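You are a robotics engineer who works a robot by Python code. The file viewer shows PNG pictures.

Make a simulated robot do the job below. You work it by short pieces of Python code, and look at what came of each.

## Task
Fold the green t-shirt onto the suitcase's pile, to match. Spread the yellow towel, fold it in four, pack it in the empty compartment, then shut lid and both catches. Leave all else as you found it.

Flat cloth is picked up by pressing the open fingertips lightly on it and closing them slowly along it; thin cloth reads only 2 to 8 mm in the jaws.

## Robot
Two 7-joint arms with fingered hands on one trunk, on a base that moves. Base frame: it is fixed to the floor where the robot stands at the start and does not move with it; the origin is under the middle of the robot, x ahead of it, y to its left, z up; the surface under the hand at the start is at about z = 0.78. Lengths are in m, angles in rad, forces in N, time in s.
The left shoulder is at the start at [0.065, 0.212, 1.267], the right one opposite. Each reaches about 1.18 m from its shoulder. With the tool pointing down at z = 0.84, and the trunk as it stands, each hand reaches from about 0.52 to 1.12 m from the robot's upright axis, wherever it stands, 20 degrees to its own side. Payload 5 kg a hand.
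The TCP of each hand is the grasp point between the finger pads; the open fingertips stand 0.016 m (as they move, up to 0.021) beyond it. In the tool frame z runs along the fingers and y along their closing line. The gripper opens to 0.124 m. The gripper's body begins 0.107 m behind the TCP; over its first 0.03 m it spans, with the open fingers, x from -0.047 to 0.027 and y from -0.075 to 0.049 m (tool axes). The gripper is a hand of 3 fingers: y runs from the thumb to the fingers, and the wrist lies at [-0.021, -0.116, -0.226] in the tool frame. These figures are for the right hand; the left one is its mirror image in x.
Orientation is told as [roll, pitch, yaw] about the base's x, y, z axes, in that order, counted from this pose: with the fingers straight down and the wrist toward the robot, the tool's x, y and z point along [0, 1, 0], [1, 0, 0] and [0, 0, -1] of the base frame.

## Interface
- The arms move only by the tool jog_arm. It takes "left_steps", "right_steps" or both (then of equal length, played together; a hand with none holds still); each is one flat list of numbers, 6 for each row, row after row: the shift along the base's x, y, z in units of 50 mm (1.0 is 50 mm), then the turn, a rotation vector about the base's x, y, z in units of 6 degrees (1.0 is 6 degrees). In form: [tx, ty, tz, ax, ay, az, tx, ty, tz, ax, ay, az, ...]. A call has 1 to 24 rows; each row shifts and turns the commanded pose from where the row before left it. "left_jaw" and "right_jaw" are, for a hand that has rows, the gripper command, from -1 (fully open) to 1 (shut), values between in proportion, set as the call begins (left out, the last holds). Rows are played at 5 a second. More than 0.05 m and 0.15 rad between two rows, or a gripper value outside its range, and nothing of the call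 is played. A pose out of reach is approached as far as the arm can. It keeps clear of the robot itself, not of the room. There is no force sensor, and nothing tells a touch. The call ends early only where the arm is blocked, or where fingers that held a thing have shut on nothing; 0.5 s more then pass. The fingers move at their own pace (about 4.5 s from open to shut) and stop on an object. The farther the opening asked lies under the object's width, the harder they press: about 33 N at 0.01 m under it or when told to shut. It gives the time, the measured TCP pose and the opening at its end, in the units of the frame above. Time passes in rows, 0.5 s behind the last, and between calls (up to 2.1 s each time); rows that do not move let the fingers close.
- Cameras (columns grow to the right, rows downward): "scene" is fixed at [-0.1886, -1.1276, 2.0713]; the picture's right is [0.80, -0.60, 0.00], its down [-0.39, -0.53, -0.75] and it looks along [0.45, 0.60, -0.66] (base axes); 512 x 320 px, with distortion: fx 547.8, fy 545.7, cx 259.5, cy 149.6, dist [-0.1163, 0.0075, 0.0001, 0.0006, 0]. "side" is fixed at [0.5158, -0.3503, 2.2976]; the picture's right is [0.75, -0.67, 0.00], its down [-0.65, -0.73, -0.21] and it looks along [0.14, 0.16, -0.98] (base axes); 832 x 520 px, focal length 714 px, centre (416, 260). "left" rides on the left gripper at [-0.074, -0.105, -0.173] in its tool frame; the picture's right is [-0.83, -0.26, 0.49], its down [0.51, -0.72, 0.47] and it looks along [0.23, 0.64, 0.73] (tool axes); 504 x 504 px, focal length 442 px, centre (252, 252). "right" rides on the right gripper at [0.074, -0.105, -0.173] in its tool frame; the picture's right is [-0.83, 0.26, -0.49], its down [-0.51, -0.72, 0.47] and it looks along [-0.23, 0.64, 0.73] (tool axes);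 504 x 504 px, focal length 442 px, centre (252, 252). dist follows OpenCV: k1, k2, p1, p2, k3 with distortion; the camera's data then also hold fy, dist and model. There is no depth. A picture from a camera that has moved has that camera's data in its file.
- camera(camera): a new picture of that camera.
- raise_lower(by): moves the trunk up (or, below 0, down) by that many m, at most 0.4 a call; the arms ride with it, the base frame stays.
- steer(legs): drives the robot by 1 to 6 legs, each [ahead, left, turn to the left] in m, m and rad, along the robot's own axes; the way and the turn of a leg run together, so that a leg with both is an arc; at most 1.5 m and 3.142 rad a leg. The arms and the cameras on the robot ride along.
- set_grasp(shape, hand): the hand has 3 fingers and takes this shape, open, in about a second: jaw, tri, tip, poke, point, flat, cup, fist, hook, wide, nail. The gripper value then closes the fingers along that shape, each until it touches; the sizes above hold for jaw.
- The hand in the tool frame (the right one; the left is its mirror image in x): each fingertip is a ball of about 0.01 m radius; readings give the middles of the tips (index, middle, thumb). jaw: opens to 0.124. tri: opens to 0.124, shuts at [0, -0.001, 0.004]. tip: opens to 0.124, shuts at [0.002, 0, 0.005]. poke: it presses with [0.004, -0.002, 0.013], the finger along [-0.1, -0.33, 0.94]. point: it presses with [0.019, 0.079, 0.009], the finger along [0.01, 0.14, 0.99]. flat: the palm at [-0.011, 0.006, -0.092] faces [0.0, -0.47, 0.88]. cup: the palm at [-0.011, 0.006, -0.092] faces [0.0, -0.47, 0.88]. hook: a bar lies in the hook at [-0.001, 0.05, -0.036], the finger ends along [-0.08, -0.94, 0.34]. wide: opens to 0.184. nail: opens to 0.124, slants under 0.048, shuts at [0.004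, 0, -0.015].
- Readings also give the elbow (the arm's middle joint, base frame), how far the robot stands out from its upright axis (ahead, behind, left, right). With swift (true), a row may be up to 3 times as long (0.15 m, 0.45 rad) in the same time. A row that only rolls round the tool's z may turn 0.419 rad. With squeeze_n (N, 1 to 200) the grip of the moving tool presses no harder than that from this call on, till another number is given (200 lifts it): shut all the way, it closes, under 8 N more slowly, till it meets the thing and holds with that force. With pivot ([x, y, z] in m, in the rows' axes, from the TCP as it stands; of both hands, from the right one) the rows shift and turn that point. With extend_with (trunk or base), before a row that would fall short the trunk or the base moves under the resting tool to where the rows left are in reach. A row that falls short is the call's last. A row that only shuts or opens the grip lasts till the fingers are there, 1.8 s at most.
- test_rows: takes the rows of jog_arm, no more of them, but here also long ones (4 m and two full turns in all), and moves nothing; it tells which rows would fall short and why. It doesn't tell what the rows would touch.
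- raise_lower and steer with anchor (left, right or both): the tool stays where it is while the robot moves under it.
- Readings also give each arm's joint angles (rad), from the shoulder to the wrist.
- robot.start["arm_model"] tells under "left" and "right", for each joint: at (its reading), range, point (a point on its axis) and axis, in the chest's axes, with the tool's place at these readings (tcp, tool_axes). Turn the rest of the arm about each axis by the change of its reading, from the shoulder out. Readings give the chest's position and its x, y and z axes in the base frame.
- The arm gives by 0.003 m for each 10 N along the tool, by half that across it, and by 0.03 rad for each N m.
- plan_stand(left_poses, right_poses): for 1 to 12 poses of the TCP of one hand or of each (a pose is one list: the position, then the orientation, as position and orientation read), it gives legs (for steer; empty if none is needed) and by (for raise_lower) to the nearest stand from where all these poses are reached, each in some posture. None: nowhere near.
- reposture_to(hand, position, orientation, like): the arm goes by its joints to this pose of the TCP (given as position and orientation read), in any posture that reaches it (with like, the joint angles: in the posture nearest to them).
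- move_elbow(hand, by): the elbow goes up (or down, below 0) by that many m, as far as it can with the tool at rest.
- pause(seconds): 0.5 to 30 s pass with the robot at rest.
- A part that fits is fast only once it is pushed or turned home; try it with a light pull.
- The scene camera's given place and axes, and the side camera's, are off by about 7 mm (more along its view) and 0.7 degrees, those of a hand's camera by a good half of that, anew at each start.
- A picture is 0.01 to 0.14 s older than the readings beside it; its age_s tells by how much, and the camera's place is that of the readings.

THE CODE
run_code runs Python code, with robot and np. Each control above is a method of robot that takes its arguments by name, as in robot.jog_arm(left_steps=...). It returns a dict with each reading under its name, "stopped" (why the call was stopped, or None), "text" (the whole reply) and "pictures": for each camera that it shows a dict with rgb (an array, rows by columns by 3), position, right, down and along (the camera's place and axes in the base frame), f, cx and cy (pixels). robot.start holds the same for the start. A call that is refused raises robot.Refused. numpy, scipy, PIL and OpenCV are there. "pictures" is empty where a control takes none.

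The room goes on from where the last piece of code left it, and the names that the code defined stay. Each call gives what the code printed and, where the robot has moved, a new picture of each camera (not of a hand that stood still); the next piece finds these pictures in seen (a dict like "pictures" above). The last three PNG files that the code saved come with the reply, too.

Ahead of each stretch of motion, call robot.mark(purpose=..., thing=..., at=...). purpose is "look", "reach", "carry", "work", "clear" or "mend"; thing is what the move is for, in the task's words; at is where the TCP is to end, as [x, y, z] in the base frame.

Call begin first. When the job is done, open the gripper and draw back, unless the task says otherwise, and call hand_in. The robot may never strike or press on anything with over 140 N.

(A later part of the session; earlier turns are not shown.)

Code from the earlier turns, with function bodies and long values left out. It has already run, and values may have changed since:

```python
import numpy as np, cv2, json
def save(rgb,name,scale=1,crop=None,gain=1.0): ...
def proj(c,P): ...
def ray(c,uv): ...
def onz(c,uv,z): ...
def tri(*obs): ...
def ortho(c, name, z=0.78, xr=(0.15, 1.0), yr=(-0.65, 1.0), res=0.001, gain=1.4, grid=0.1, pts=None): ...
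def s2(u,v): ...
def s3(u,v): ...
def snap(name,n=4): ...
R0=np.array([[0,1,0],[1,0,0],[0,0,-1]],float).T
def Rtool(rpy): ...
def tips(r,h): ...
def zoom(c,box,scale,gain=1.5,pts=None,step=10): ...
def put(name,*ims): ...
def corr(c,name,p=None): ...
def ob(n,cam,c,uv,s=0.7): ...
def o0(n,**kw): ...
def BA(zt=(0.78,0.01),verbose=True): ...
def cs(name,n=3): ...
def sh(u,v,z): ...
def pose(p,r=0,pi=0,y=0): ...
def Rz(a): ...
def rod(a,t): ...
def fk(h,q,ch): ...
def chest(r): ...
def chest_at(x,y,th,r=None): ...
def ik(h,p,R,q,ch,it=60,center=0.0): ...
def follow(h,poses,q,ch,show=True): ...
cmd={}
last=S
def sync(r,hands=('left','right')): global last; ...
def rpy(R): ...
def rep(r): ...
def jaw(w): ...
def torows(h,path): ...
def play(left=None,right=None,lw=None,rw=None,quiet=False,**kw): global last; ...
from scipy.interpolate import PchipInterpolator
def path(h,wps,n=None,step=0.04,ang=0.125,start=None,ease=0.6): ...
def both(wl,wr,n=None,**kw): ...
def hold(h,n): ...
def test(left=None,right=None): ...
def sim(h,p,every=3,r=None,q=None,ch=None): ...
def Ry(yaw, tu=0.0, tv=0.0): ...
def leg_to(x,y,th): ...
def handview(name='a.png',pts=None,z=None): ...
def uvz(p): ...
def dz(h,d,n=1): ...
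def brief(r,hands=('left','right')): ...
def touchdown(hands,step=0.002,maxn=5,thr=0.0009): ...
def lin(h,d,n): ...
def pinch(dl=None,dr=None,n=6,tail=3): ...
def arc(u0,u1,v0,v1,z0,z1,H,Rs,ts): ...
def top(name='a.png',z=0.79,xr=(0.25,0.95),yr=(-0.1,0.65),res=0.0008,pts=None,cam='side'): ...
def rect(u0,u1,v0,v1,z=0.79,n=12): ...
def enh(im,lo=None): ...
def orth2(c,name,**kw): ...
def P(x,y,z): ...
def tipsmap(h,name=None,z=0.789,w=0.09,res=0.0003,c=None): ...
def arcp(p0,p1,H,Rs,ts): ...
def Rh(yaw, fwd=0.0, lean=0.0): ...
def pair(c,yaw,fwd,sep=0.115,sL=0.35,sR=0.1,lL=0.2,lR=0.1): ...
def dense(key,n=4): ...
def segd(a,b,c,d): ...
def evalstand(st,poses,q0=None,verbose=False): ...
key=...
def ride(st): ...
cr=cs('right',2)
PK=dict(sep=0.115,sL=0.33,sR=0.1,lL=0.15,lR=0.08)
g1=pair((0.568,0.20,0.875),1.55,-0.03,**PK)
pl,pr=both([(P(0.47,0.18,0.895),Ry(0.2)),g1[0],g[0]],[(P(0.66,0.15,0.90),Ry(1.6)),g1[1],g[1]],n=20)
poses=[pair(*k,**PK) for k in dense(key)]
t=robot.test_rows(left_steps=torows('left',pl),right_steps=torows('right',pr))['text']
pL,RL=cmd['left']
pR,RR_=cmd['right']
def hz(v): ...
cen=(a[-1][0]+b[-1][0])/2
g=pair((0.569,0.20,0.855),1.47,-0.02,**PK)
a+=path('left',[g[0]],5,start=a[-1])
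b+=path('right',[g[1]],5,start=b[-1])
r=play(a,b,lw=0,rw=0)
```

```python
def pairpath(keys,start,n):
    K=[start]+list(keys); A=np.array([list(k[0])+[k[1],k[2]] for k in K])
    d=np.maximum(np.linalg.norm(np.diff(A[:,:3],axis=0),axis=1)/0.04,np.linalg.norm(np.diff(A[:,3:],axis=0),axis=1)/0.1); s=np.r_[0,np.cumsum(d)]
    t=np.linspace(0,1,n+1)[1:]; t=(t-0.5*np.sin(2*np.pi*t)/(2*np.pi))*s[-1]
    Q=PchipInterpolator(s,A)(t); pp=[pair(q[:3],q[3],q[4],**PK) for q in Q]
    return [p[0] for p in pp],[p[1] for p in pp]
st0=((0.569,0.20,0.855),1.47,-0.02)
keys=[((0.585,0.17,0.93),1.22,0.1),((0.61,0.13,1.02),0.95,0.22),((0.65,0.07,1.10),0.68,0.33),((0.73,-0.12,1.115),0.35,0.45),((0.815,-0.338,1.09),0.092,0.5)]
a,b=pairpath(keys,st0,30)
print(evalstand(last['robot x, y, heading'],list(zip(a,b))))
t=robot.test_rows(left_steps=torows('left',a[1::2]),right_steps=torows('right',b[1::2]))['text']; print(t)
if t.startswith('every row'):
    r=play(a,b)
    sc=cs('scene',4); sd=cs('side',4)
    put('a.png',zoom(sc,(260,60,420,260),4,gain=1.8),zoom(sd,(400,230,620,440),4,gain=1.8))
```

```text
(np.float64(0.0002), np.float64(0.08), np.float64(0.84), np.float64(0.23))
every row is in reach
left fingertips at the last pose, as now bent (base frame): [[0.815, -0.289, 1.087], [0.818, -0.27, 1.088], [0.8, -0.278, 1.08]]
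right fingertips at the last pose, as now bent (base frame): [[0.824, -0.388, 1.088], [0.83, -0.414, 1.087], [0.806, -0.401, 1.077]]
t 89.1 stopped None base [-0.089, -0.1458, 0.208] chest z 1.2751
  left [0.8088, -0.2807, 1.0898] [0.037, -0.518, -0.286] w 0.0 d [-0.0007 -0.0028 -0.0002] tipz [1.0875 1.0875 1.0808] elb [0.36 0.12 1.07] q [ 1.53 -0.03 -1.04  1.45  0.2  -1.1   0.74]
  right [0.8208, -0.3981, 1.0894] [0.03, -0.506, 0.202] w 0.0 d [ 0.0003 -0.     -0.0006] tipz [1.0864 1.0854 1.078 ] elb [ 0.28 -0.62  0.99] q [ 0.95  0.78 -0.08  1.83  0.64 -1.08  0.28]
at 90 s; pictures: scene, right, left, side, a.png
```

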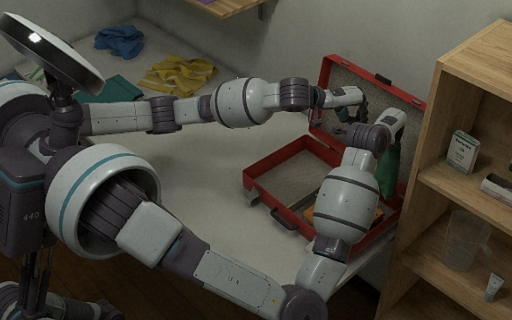

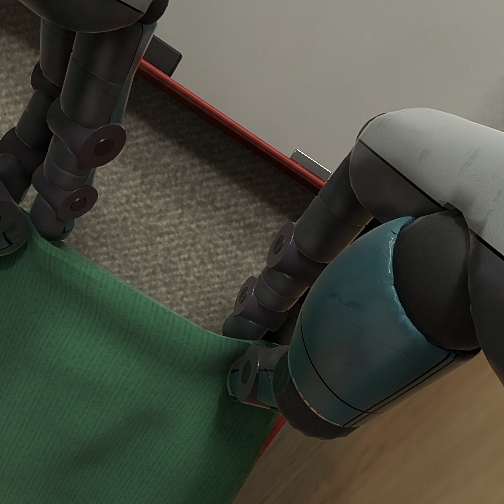

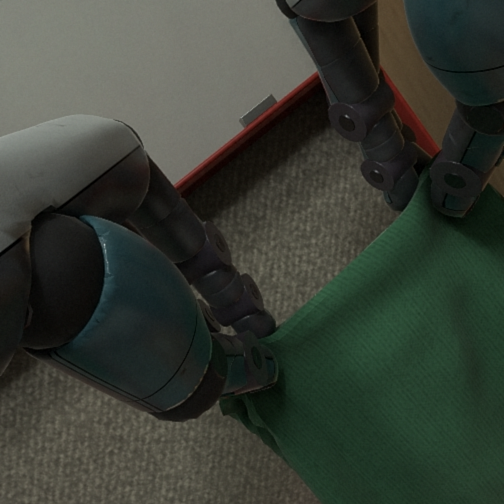

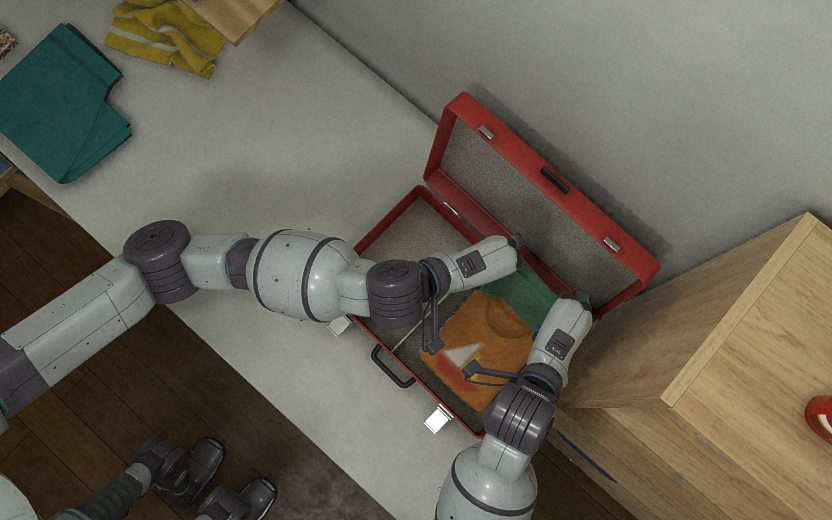

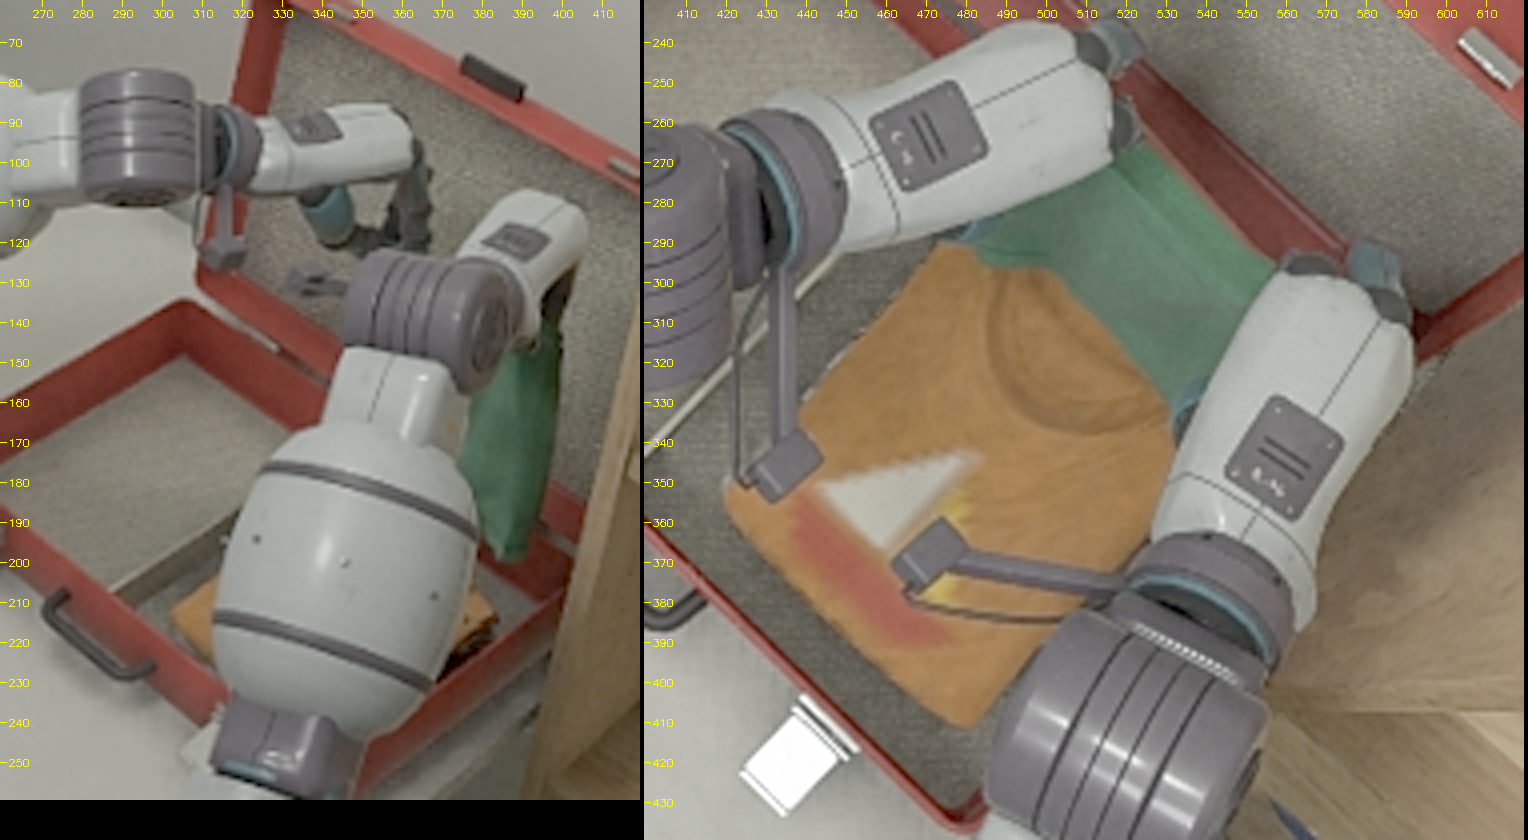

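```python
cl=cs('left',2); cr=cs('right',2)
def totool(h,p): return Rtool(last[h+'_orientation']).T@(np.array(p)-np.array(last[h+'_position']))
p,e=tri((cl,(455,181)),(cr,(246,370))); print(totool('right',p),e)
def ony(c,uv,y): o,d=ray(c,uv); return o+d*(y-o[1])/d[1]
print('bottom corner',ony(sc,(387,200),-0.425))
for uv in[(357,122),(349,122),(343,121),(338,117),(335,110)]:
    p=ony(sc,uv,-0.275); print(uv,p,totool('left',p))
for uv in[(385,267),(480,438),(386,349),(321,284),(419,185),(579,330)]: print(uv,onz(sd,uv,0.851))
put('a.png',zoom(sc,(320,80,380,140),10,gain=1.8),zoom(cs('scene',4),(350,130,410,230),8,gain=1.8))
```

```text
[ 0.016  -0.0299 -0.0305] [0.002390708382096494, 0.002390708382096134]
bottom corner [ 0.8153 -0.425   0.8673]
(357, 122) [ 0.7998 -0.275   1.0856] [ 0.003  -0.011  -0.0013]
(349, 122) [ 0.7649 -0.275   1.1019] [-0.0057 -0.032  -0.0324]
(343, 121) [ 0.7389 -0.275   1.1176] [-0.0121 -0.0459 -0.0586]
(338, 117) [ 0.7165 -0.275   1.1423] [-0.0172 -0.0523 -0.091 ]
(335, 110) [ 0.7015 -0.275   1.1736] [-0.0202 -0.0493 -0.1254]
(385, 267) [ 0.6674 -0.0978  0.851 ]
(480, 438) [ 0.5789 -0.4791  0.851 ]
(386, 349) [ 0.5572 -0.2252  0.851 ]
(321, 284) [ 0.5463 -0.0367  0.851 ]
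(419, 185) [ 0.838  -0.0135  0.851 ]
(579, 330) [ 0.8733 -0.4583  0.851 ]
at 90 s; pictures: a.png
```

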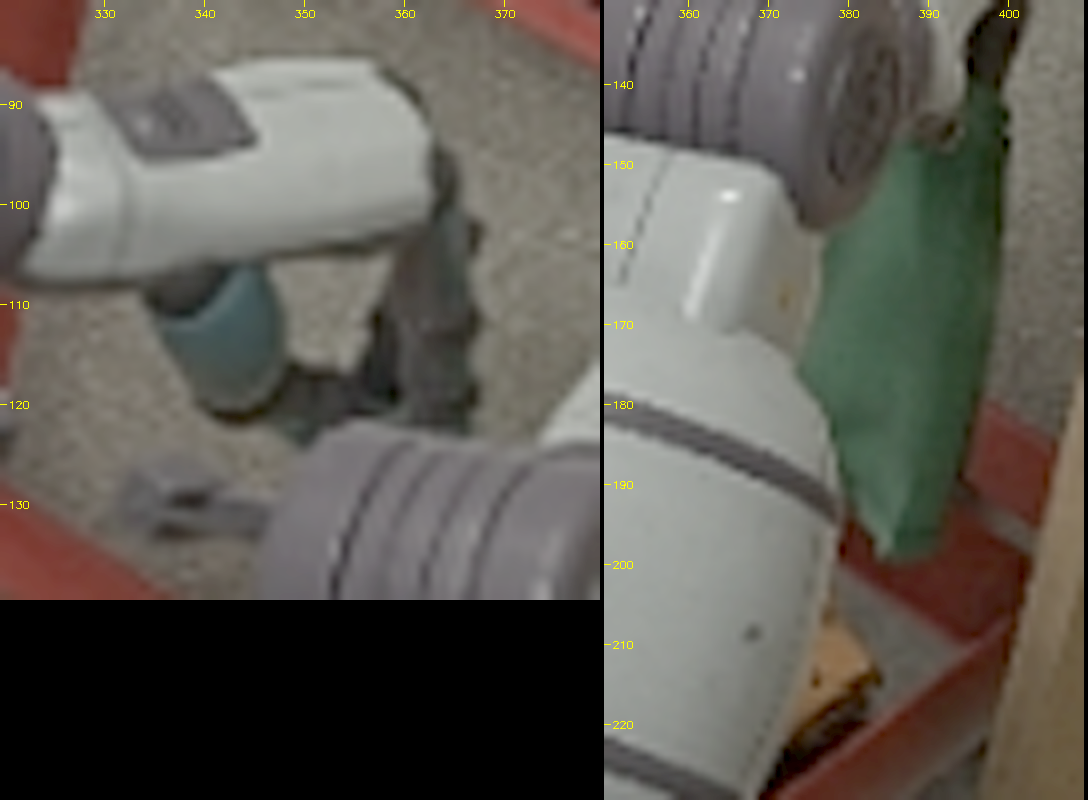

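```python
def ax(s,z): return (0.603+s*np.cos(0.092),-0.360+s*np.sin(0.092),z)
keys=[(ax(0.218,1.052),0.092,0.5),(ax(0.185,1.025),0.092,0.5),(ax(0.13,0.975),0.092,0.47),(ax(0.075,0.92),0.092,0.4),(ax(0.028,0.862),0.092,0.32)]
a,b=pairpath(keys,((0.815,-0.338,1.09),0.092,0.5),22)
print(evalstand(last['robot x, y, heading'],list(zip(a,b))))
t=robot.test_rows(left_steps=torows('left',a),right_steps=torows('right',b))['text']; print(t)
if t.startswith('every row'):
    r=play(a,b)
    sd=cs('side',4)
    PILE=[(0.79,-0.254),(0.61,-0.274),(0.806,-0.430),(0.617,-0.446),(0.598,-0.29),(0.61,-0.43),(0.816,-0.289),(0.823,-0.39)]
    _=ortho(sd,'a.png',z=0.835,xr=(0.5,0.92),yr=(-0.55,-0.15),res=0.0005,grid=0.05,pts=PILE)
```

```text
(np.float64(0.0002), np.float64(0.38), np.float64(0.92), np.float64(0.26))
every row is in reach
left fingertips at the last pose, as now bent (base frame): [[0.632, -0.309, 0.859], [0.63, -0.282, 0.858], [0.616, -0.297, 0.854]]
right fingertips at the last pose, as now bent (base frame): [[0.638, -0.408, 0.859], [0.646, -0.425, 0.857], [0.621, -0.424, 0.854]]
t 95.2 stopped None base [-0.0889, -0.1457, 0.208] chest z 1.2758
  left [0.6257, -0.2995, 0.8624] [-0.033, -0.353, -0.255] w 0.0 d [ 0.0004 -0.0021  0.0004] tipz [0.8592 0.8591 0.855 ] elb [0.25 0.15 0.92] q [ 1.17  0.09 -1.19  1.74  0.   -1.21  0.91]
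  right [0.6364, -0.4175, 0.863] [0.049, -0.332, 0.195] w 0.0 d [-0.    -0.     0.001] tipz [0.8595 0.8575 0.8527] elb [ 0.08 -0.67  0.92] q [ 0.3   0.76  0.12  2.09  0.56 -0.94  0.36]
at 96 s; pictures: scene, right, left, side, a.png
```

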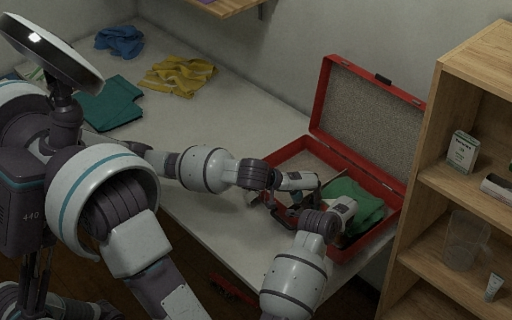

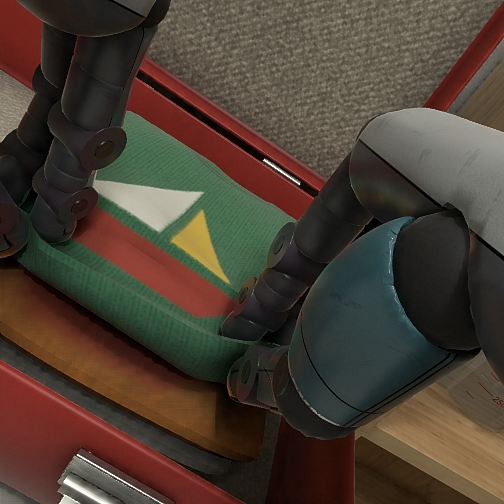

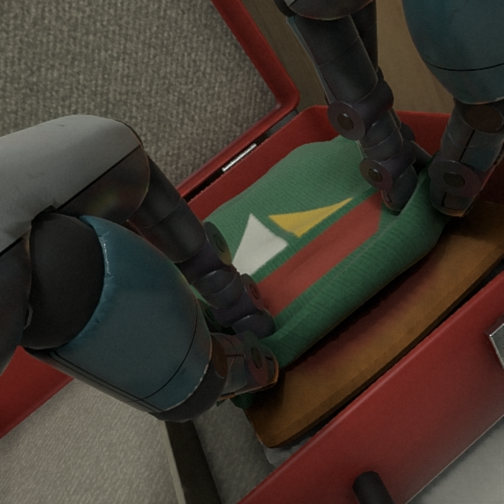

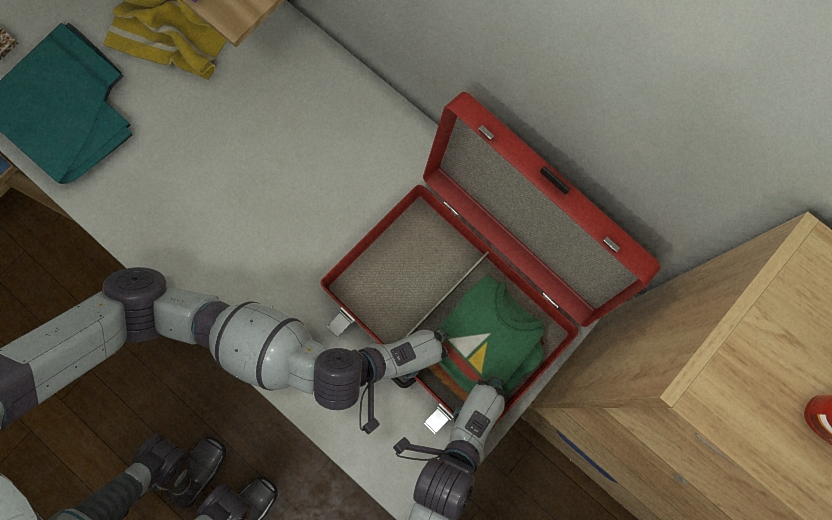

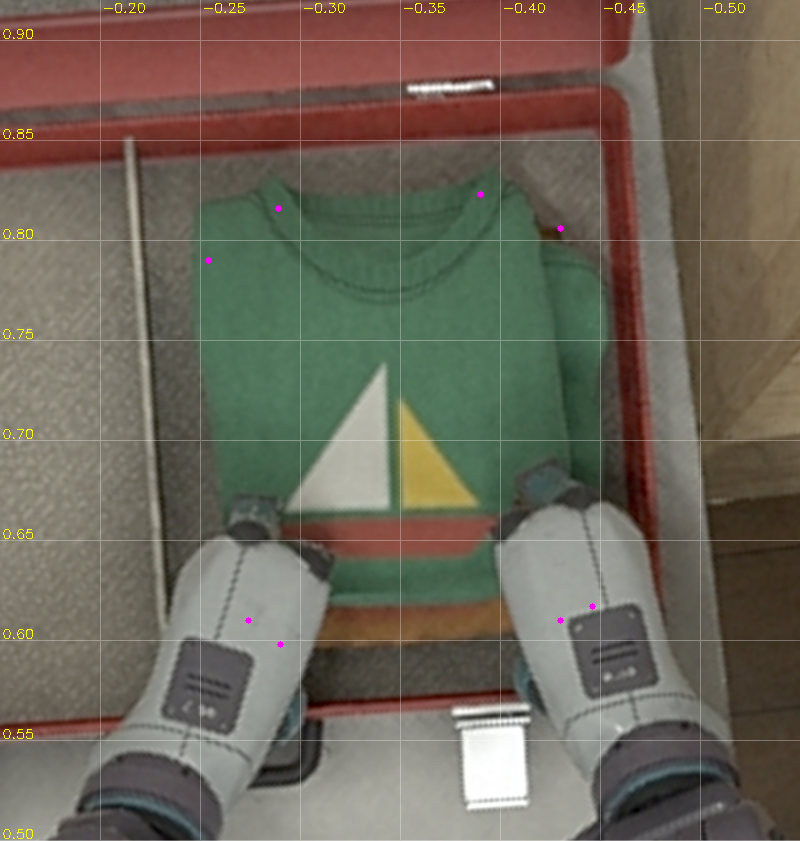

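```python
sd=cs('side',10); sc=cs('scene',10); cl=cs('left',3)
def E(c): d=dict(c); d['rgb']=enh(c['rgb']); return d
put('a.png',zoom(E(sd),(470,290,580,410),7,gain=1.3),zoom(E(sc),(330,170,405,250),10,gain=1.3))
put('b.png',zoom(E(cl),(250,90,504,260),4,gain=1.3,step=20))
```

```text
at 98 s; pictures: a.png, b.png
```

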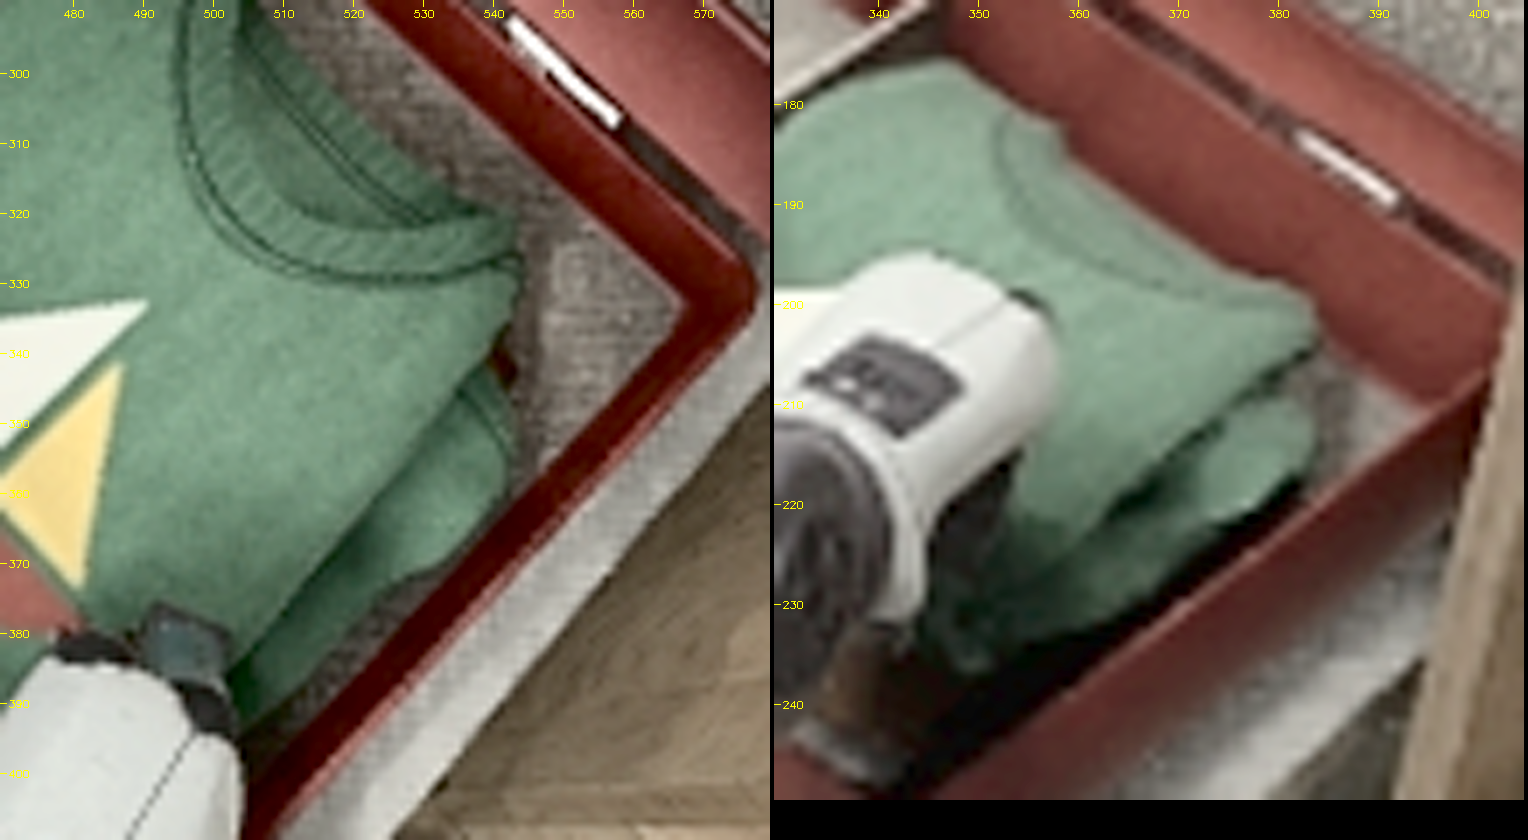

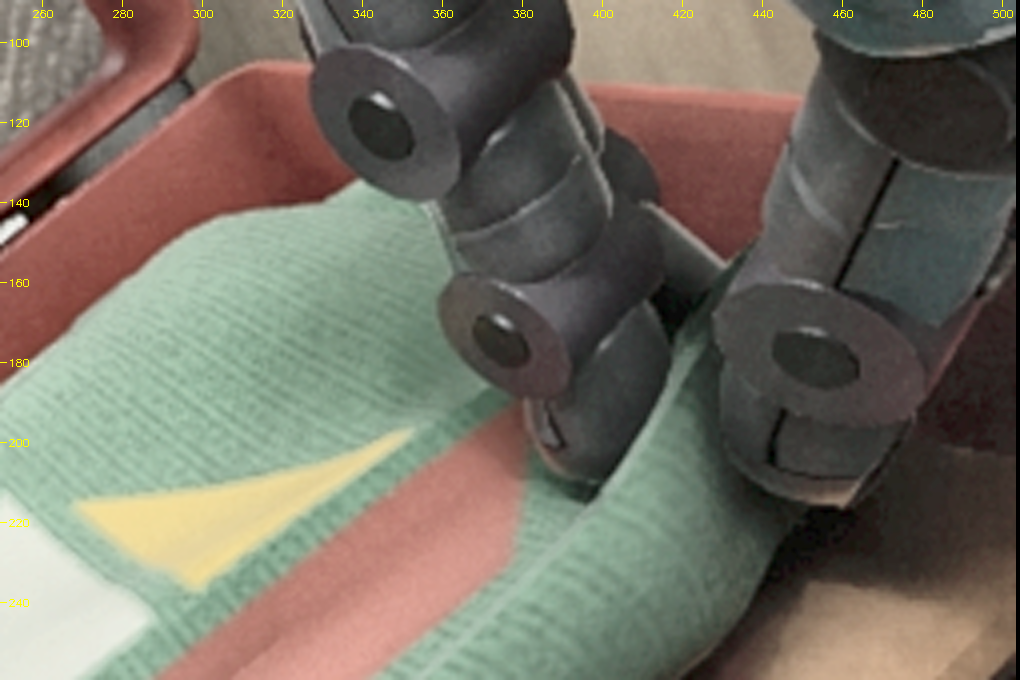

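```python
c1=np.array(ax(0.017,0.857))+[0,0.004,0]
a,b=pairpath([(tuple(c1),0.092,0.30)],(ax(0.028,0.862),0.092,0.32),3)
r=play(a,b,quiet=True)
robot.mark(purpose='clear',thing='green t-shirt',at=[0.62,-0.42,0.93])
a,b=pairpath([(tuple(c1+[-0.003,0,0.010]),0.092,0.28)],(tuple(c1),0.092,0.30),5)
a2=path('left',[(a[-1][0]+[-0.008,0.005,0.035],a[-1][1]),(P(0.60,-0.20,0.95),Ry(-0.3,0.15))],7,start=a[-1])
b2=path('right',[(b[-1][0]+[-0.008,0,0.035],b[-1][1]),(P(0.62,-0.42,0.94),Ry(0.1,0.15))],7,start=b[-1])
r=play(a+a2,b+b2,lw=0.03,rw=0.03)
sd=cs('side',6); _=ortho(E(sd),'a.png',z=0.835,xr=(0.5,0.92),yr=(-0.55,-0.15),res=0.0005,grid=0.05,pts=PILE,gain=1.2)
```

```text
t 102.5 stopped None base [-0.0889, -0.1457, 0.208] chest z 1.2759
  left [0.5999, -0.2001, 0.9501] [0.042, -0.147, -0.303] w 0.0311 d [-0.0001 -0.0001  0.0001] tipz [0.9482 0.9486 0.9421] elb [0.28 0.22 0.97] q [ 1.3   0.2  -1.07  1.92  0.36 -1.51  0.74]
  right [0.6201, -0.4202, 0.9405] [-0.014, -0.148, 0.099] w 0.0318 d [ 0.0001 -0.0002  0.0005] tipz [0.9387 0.9392 0.9336] elb [ 0.15 -0.68  0.96] q [ 0.49  0.87  0.06  2.19  0.59 -1.37  0.52]
at 103 s; pictures: scene, right, left, side, a.png
```

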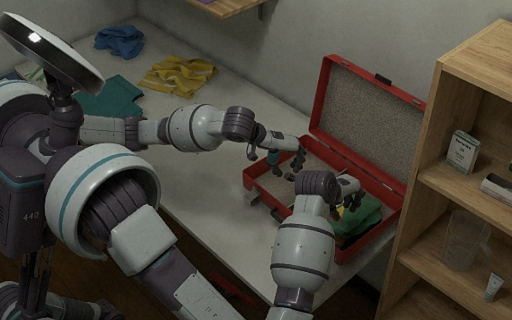

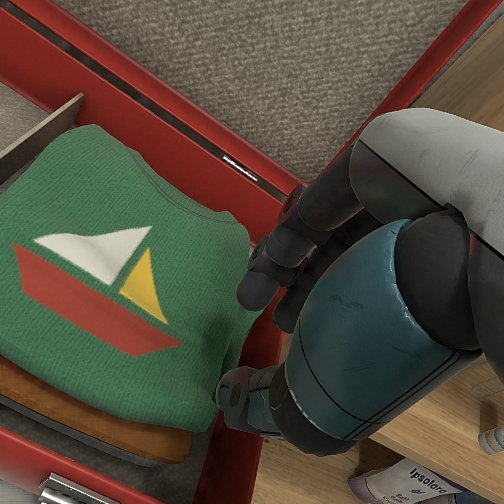

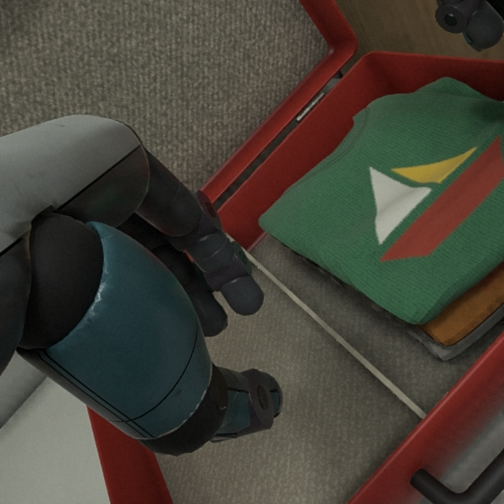

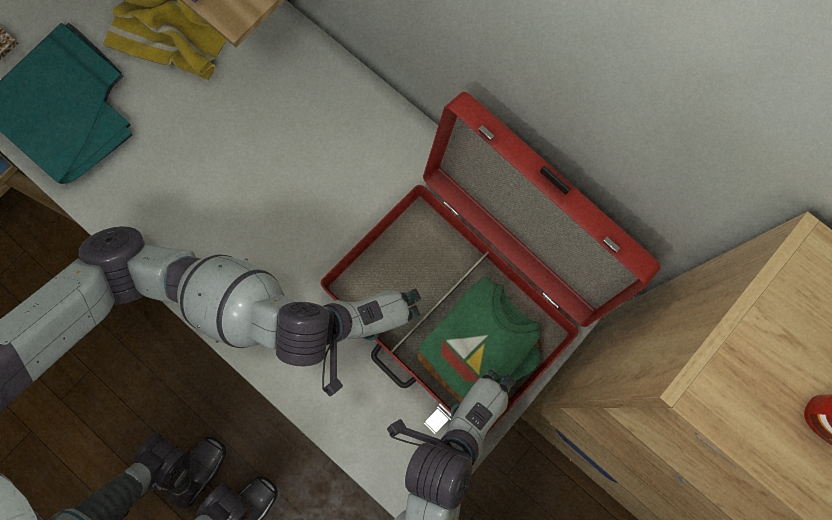

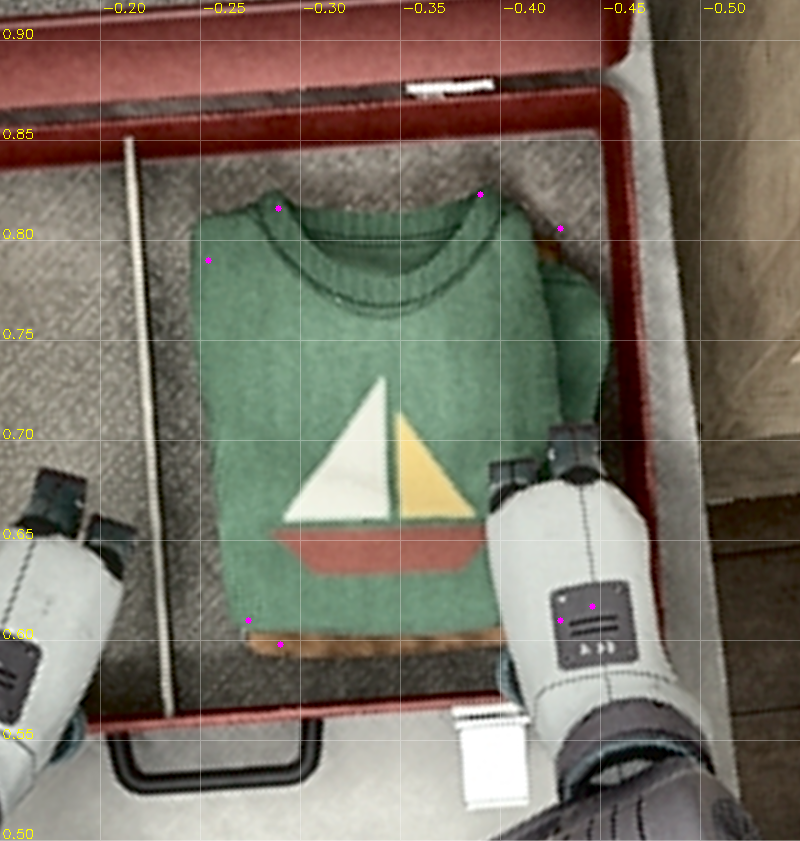

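```python
sc=cs('scene',8); cl=cs('left',3)
put('a.png',zoom(E(sd),(490,310,570,390),8,gain=1.3),zoom(E(sc),(345,185,405,245),10,gain=1.3))
for uv in[(540.5,360),(538,345)]:
    print([np.round(proj(sc,onz(sd,uv,z))[0],1) for z in(0.82,0.83,0.84,0.85)],onz(sd,uv,0.835))
robot.mark(purpose='mend',thing='green t-shirt',at=[0.70,-0.47,0.84])
r=robot.set_grasp(shape='point',hand='right'); last=r; rep(r); print(r['right_fingertips'])
```

```text
[array([382.8, 220.8]), array([382.7, 218.7]), array([382.6, 216.7]), array([382.5, 214.6])] [ 0.7761 -0.4505  0.835 ]
[array([380.8, 213.4]), array([380.7, 211.4]), array([380.6, 209.4]), array([380.5, 207.3])] [ 0.7935 -0.4253  0.835 ]
t 104.1 stopped None base [-0.0889, -0.1457, 0.208] chest z 1.2759
  left [0.5998, -0.2002, 0.9501] [0.042, -0.147, -0.303] w 0.0311 d [-0.0002 -0.0002  0.0001] tipz [0.9482 0.9486 0.9421] elb [0.28 0.22 0.97] q [ 1.3   0.2  -1.07  1.92  0.36 -1.51  0.74]
  right [0.6199, -0.4202, 0.9405] [-0.016, -0.148, 0.101] w 0.0 d [-0.0001 -0.0002  0.0005] tipz [0.953  1.0019 0.9786] elb [ 0.15 -0.68  0.96] q [ 0.49  0.87  0.06  2.19  0.59 -1.37  0.52]
[[0.0191, 0.08, -0.001], [-0.0143, -0.0093, -0.0632], [0.0251, 0.0401, -0.0329]]
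at 104 s; pictures: scene, right, side, a.png
```

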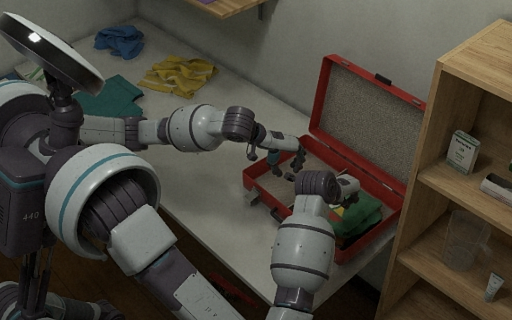

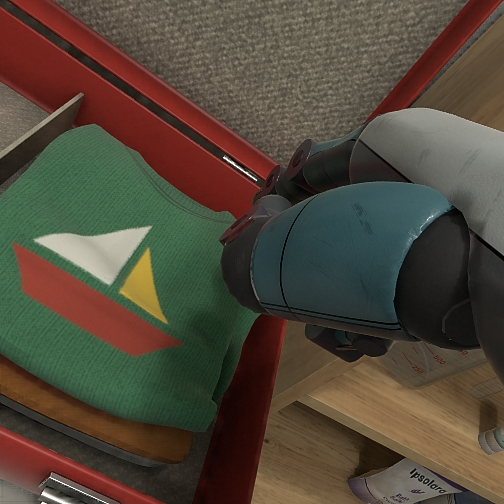

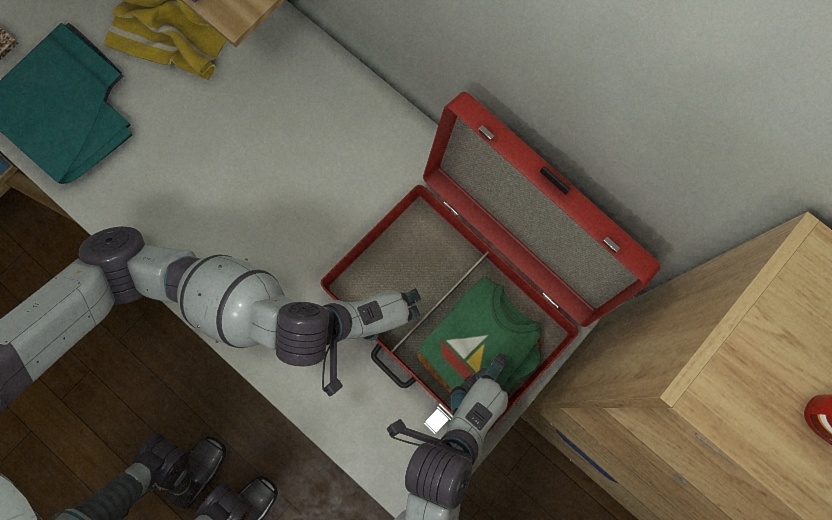

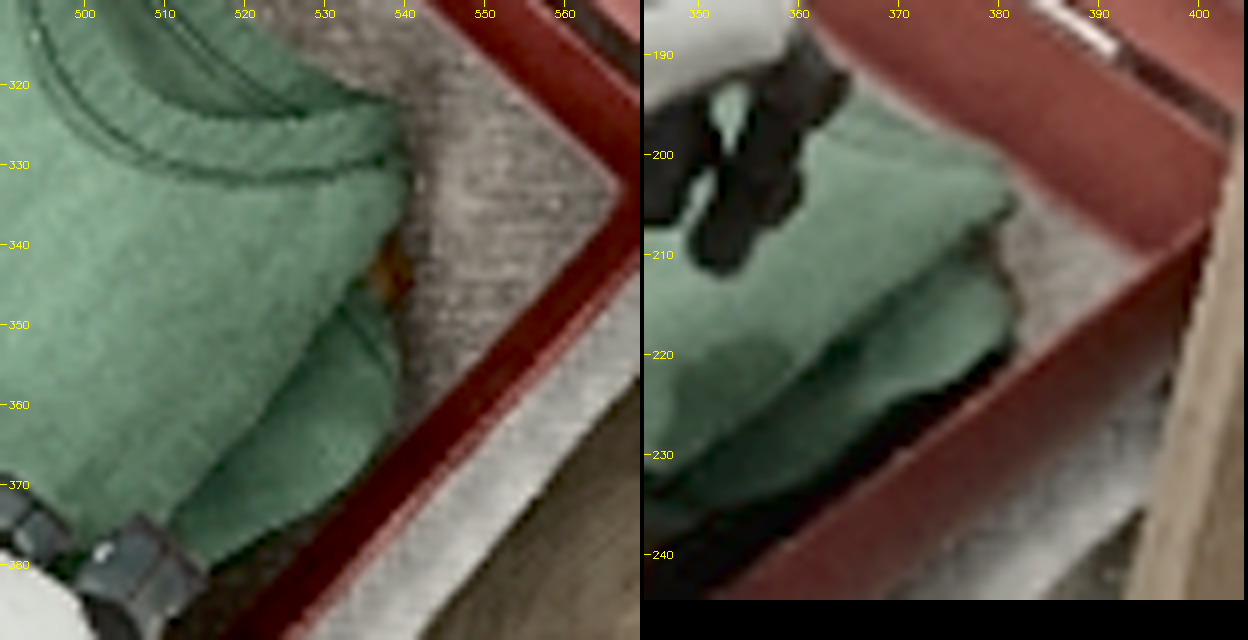

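```python
TIP=np.array([0.0191,0.080,-0.001])
Rp=Rh(0.07,-0.12,-0.06)@R0
def tp(x,y,z,R=None,tip=None):
    R=Rp if R is None else R; tip=TIP if tip is None else tip
    return (P(x,y,z)-R@tip,R)
b=path('right',[tp(0.775,-0.442,0.90),tp(0.794,-0.4485,0.865),tp(0.794,-0.4485,0.829)],12)
b+=path('right',[tp(0.777,-0.445,0.829),tp(0.758,-0.428,0.830)],7,start=b[-1])
sim('right',b)
r=play(right=b); print(tips(r,'right'))
sc=cs('scene',6); sd=cs('side',6); cl=cs('left',2)
put('a.png',zoom(E(sd),(480,310,570,400),7,gain=1.3),zoom(E(sc),(340,180,410,250),9,gain=1.3))
```

```text
right maxerr 0.0001 minmarg 0.36 min elbow z 0.96 end q [ 0.7   0.84 -0.17  1.83  0.64 -1.42  0.41] elb [ 0.21 -0.66  0.96]
t 108.5 stopped None base [-0.0889, -0.1457, 0.208] chest z 1.276
  left [0.6, -0.2002, 0.9499] [0.042, -0.147, -0.303] w 0.0311 d [ 0.     -0.0002 -0.0001] tipz [0.948  0.9484 0.9419] elb [0.28 0.22 0.97] q [ 1.3   0.2  -1.07  1.92  0.36 -1.51  0.74]
  right [0.6801, -0.4529, 0.8401] [-0.063, 0.115, 0.07] w 0.0 d [-0.     -0.0003  0.0004] tipz [0.8301 0.9108 0.8662] elb [ 0.21 -0.66  0.96] q [ 0.7   0.84 -0.16  1.83  0.63 -1.42  0.41]
[[ 0.7554 -0.4293  0.8301]
 [ 0.6797 -0.4625  0.9108]
 [ 0.7187 -0.4247  0.8662]]
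at 109 s; pictures: scene, right, side, a.png
```

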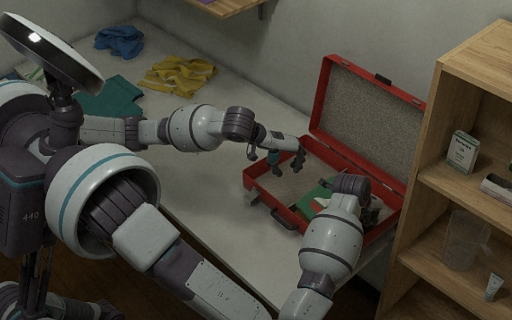

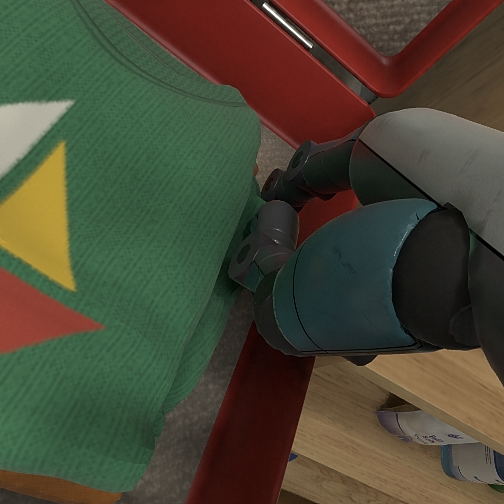

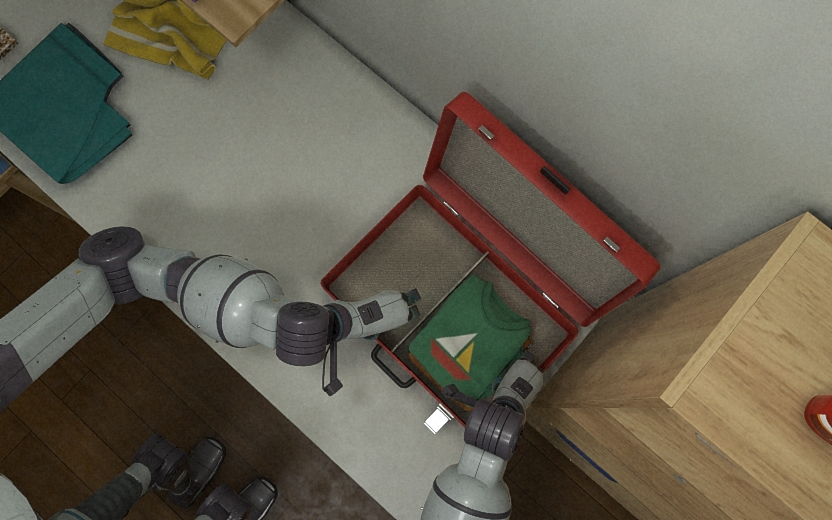

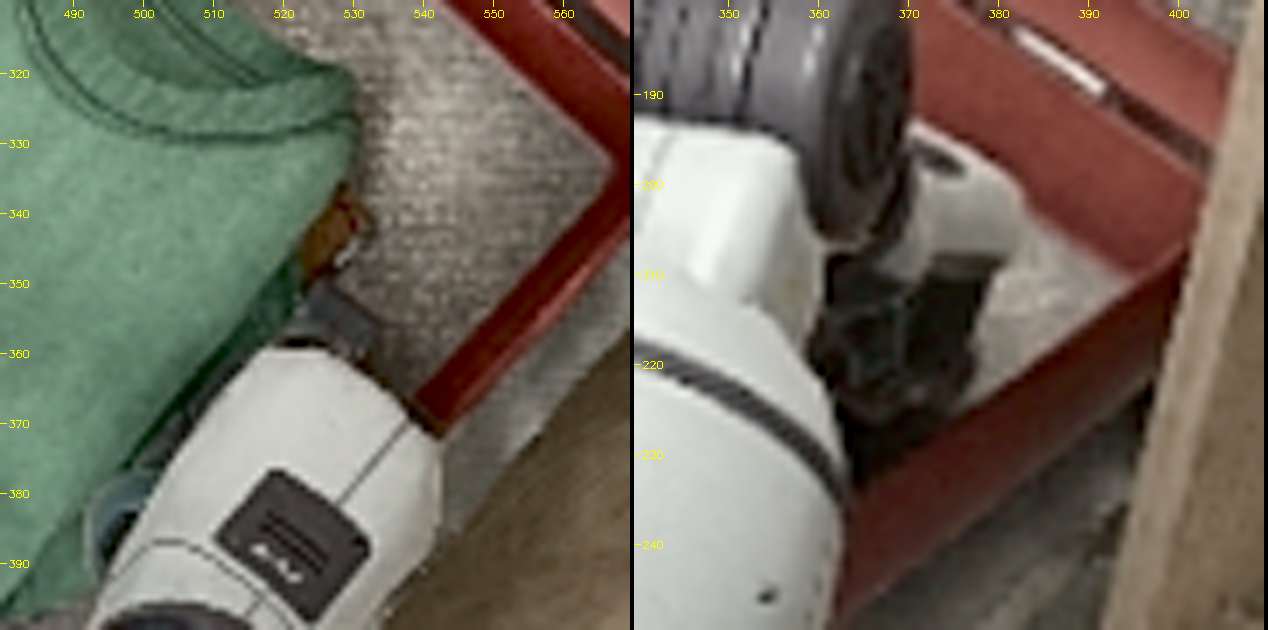

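```python
robot.mark(purpose='clear',thing='green t-shirt',at=[0.58,-0.43,0.95])
b=path('right',[tp(0.762,-0.440,0.835),tp(0.762,-0.442,0.875),(P(0.56,-0.42,0.95),Ry(0.1))],11)
r=play(right=b)
sd=cs('side',8); _=ortho(E(sd),'a.png',z=0.835,xr=(0.5,0.92),yr=(-0.55,-0.15),res=0.0005,grid=0.05,pts=PILE,gain=1.2)
```

```text
t 111.4 stopped None base [-0.089, -0.1457, 0.208] chest z 1.2759
  left [0.6, -0.2001, 0.9499] [0.042, -0.147, -0.303] w 0.0311 d [ 0.     -0.0001 -0.0001] tipz [0.948  0.9484 0.9419] elb [0.28 0.22 0.97] q [ 1.3   0.2  -1.07  1.92  0.36 -1.51  0.74]
  right [0.5605, -0.4213, 0.9502] [-0.002, -0.003, 0.1] w 0.0 d [ 0.0005 -0.0013  0.0002] tipz [0.9504 1.0196 0.9824] elb [ 0.14 -0.7   0.98] q [ 0.45  0.92  0.11  2.27  0.72 -1.52  0.57]
at 111 s; pictures: scene, right, side, a.png
```

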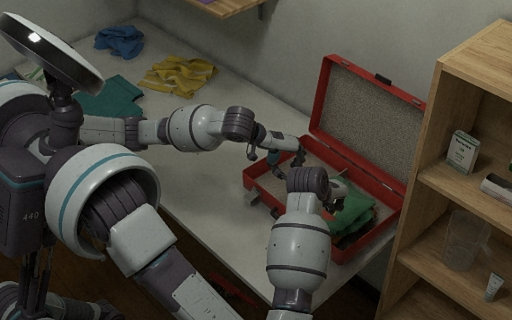

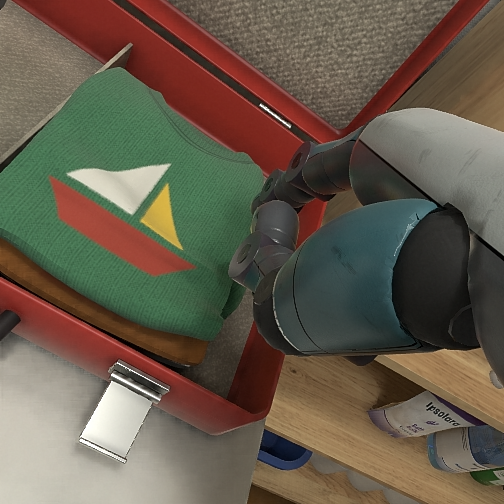

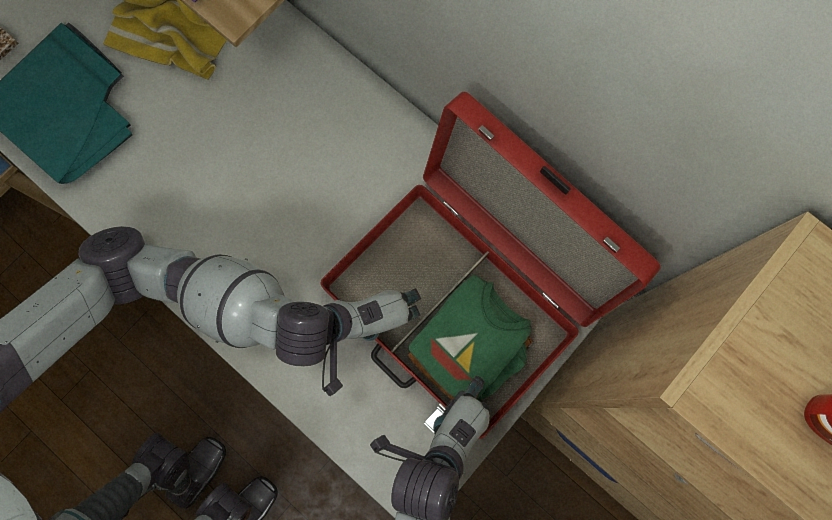

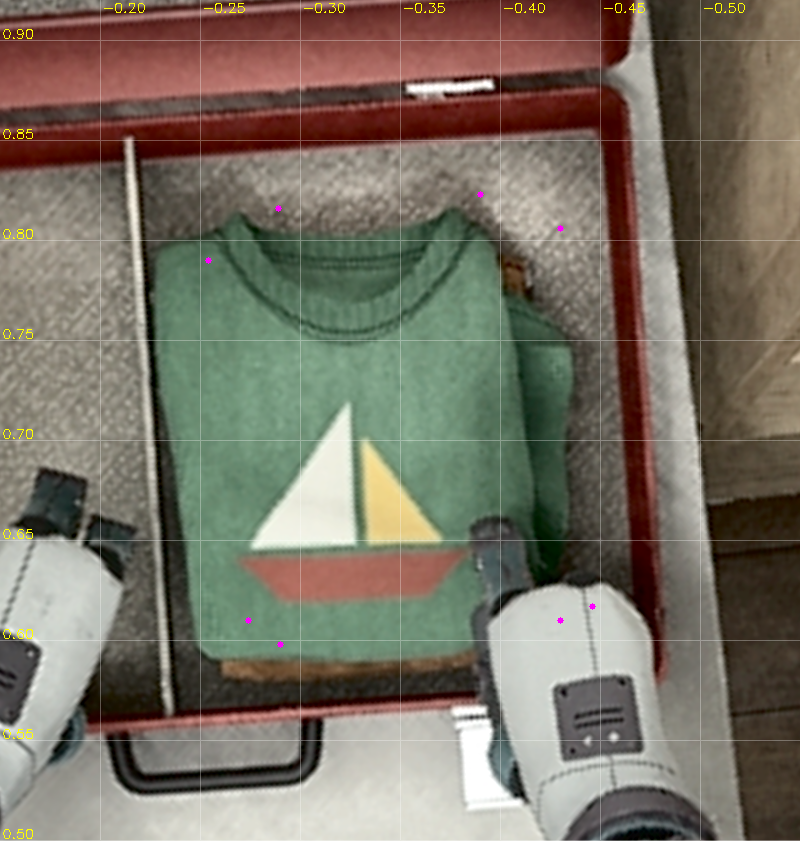

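```python
cl=cs('left',5); cr=cs('right',4); sc=cs('scene',8)
put('a.png',zoom(E(cl),(220,60,504,400),3,gain=1.4,step=20),zoom(E(cr),(0,40,300,400),2.6,gain=1.3,step=20))
put('b.png',zoom(E(sc),(320,170,405,255),10,gain=1.3))
```

```text
at 111 s; pictures: a.png, b.png
```

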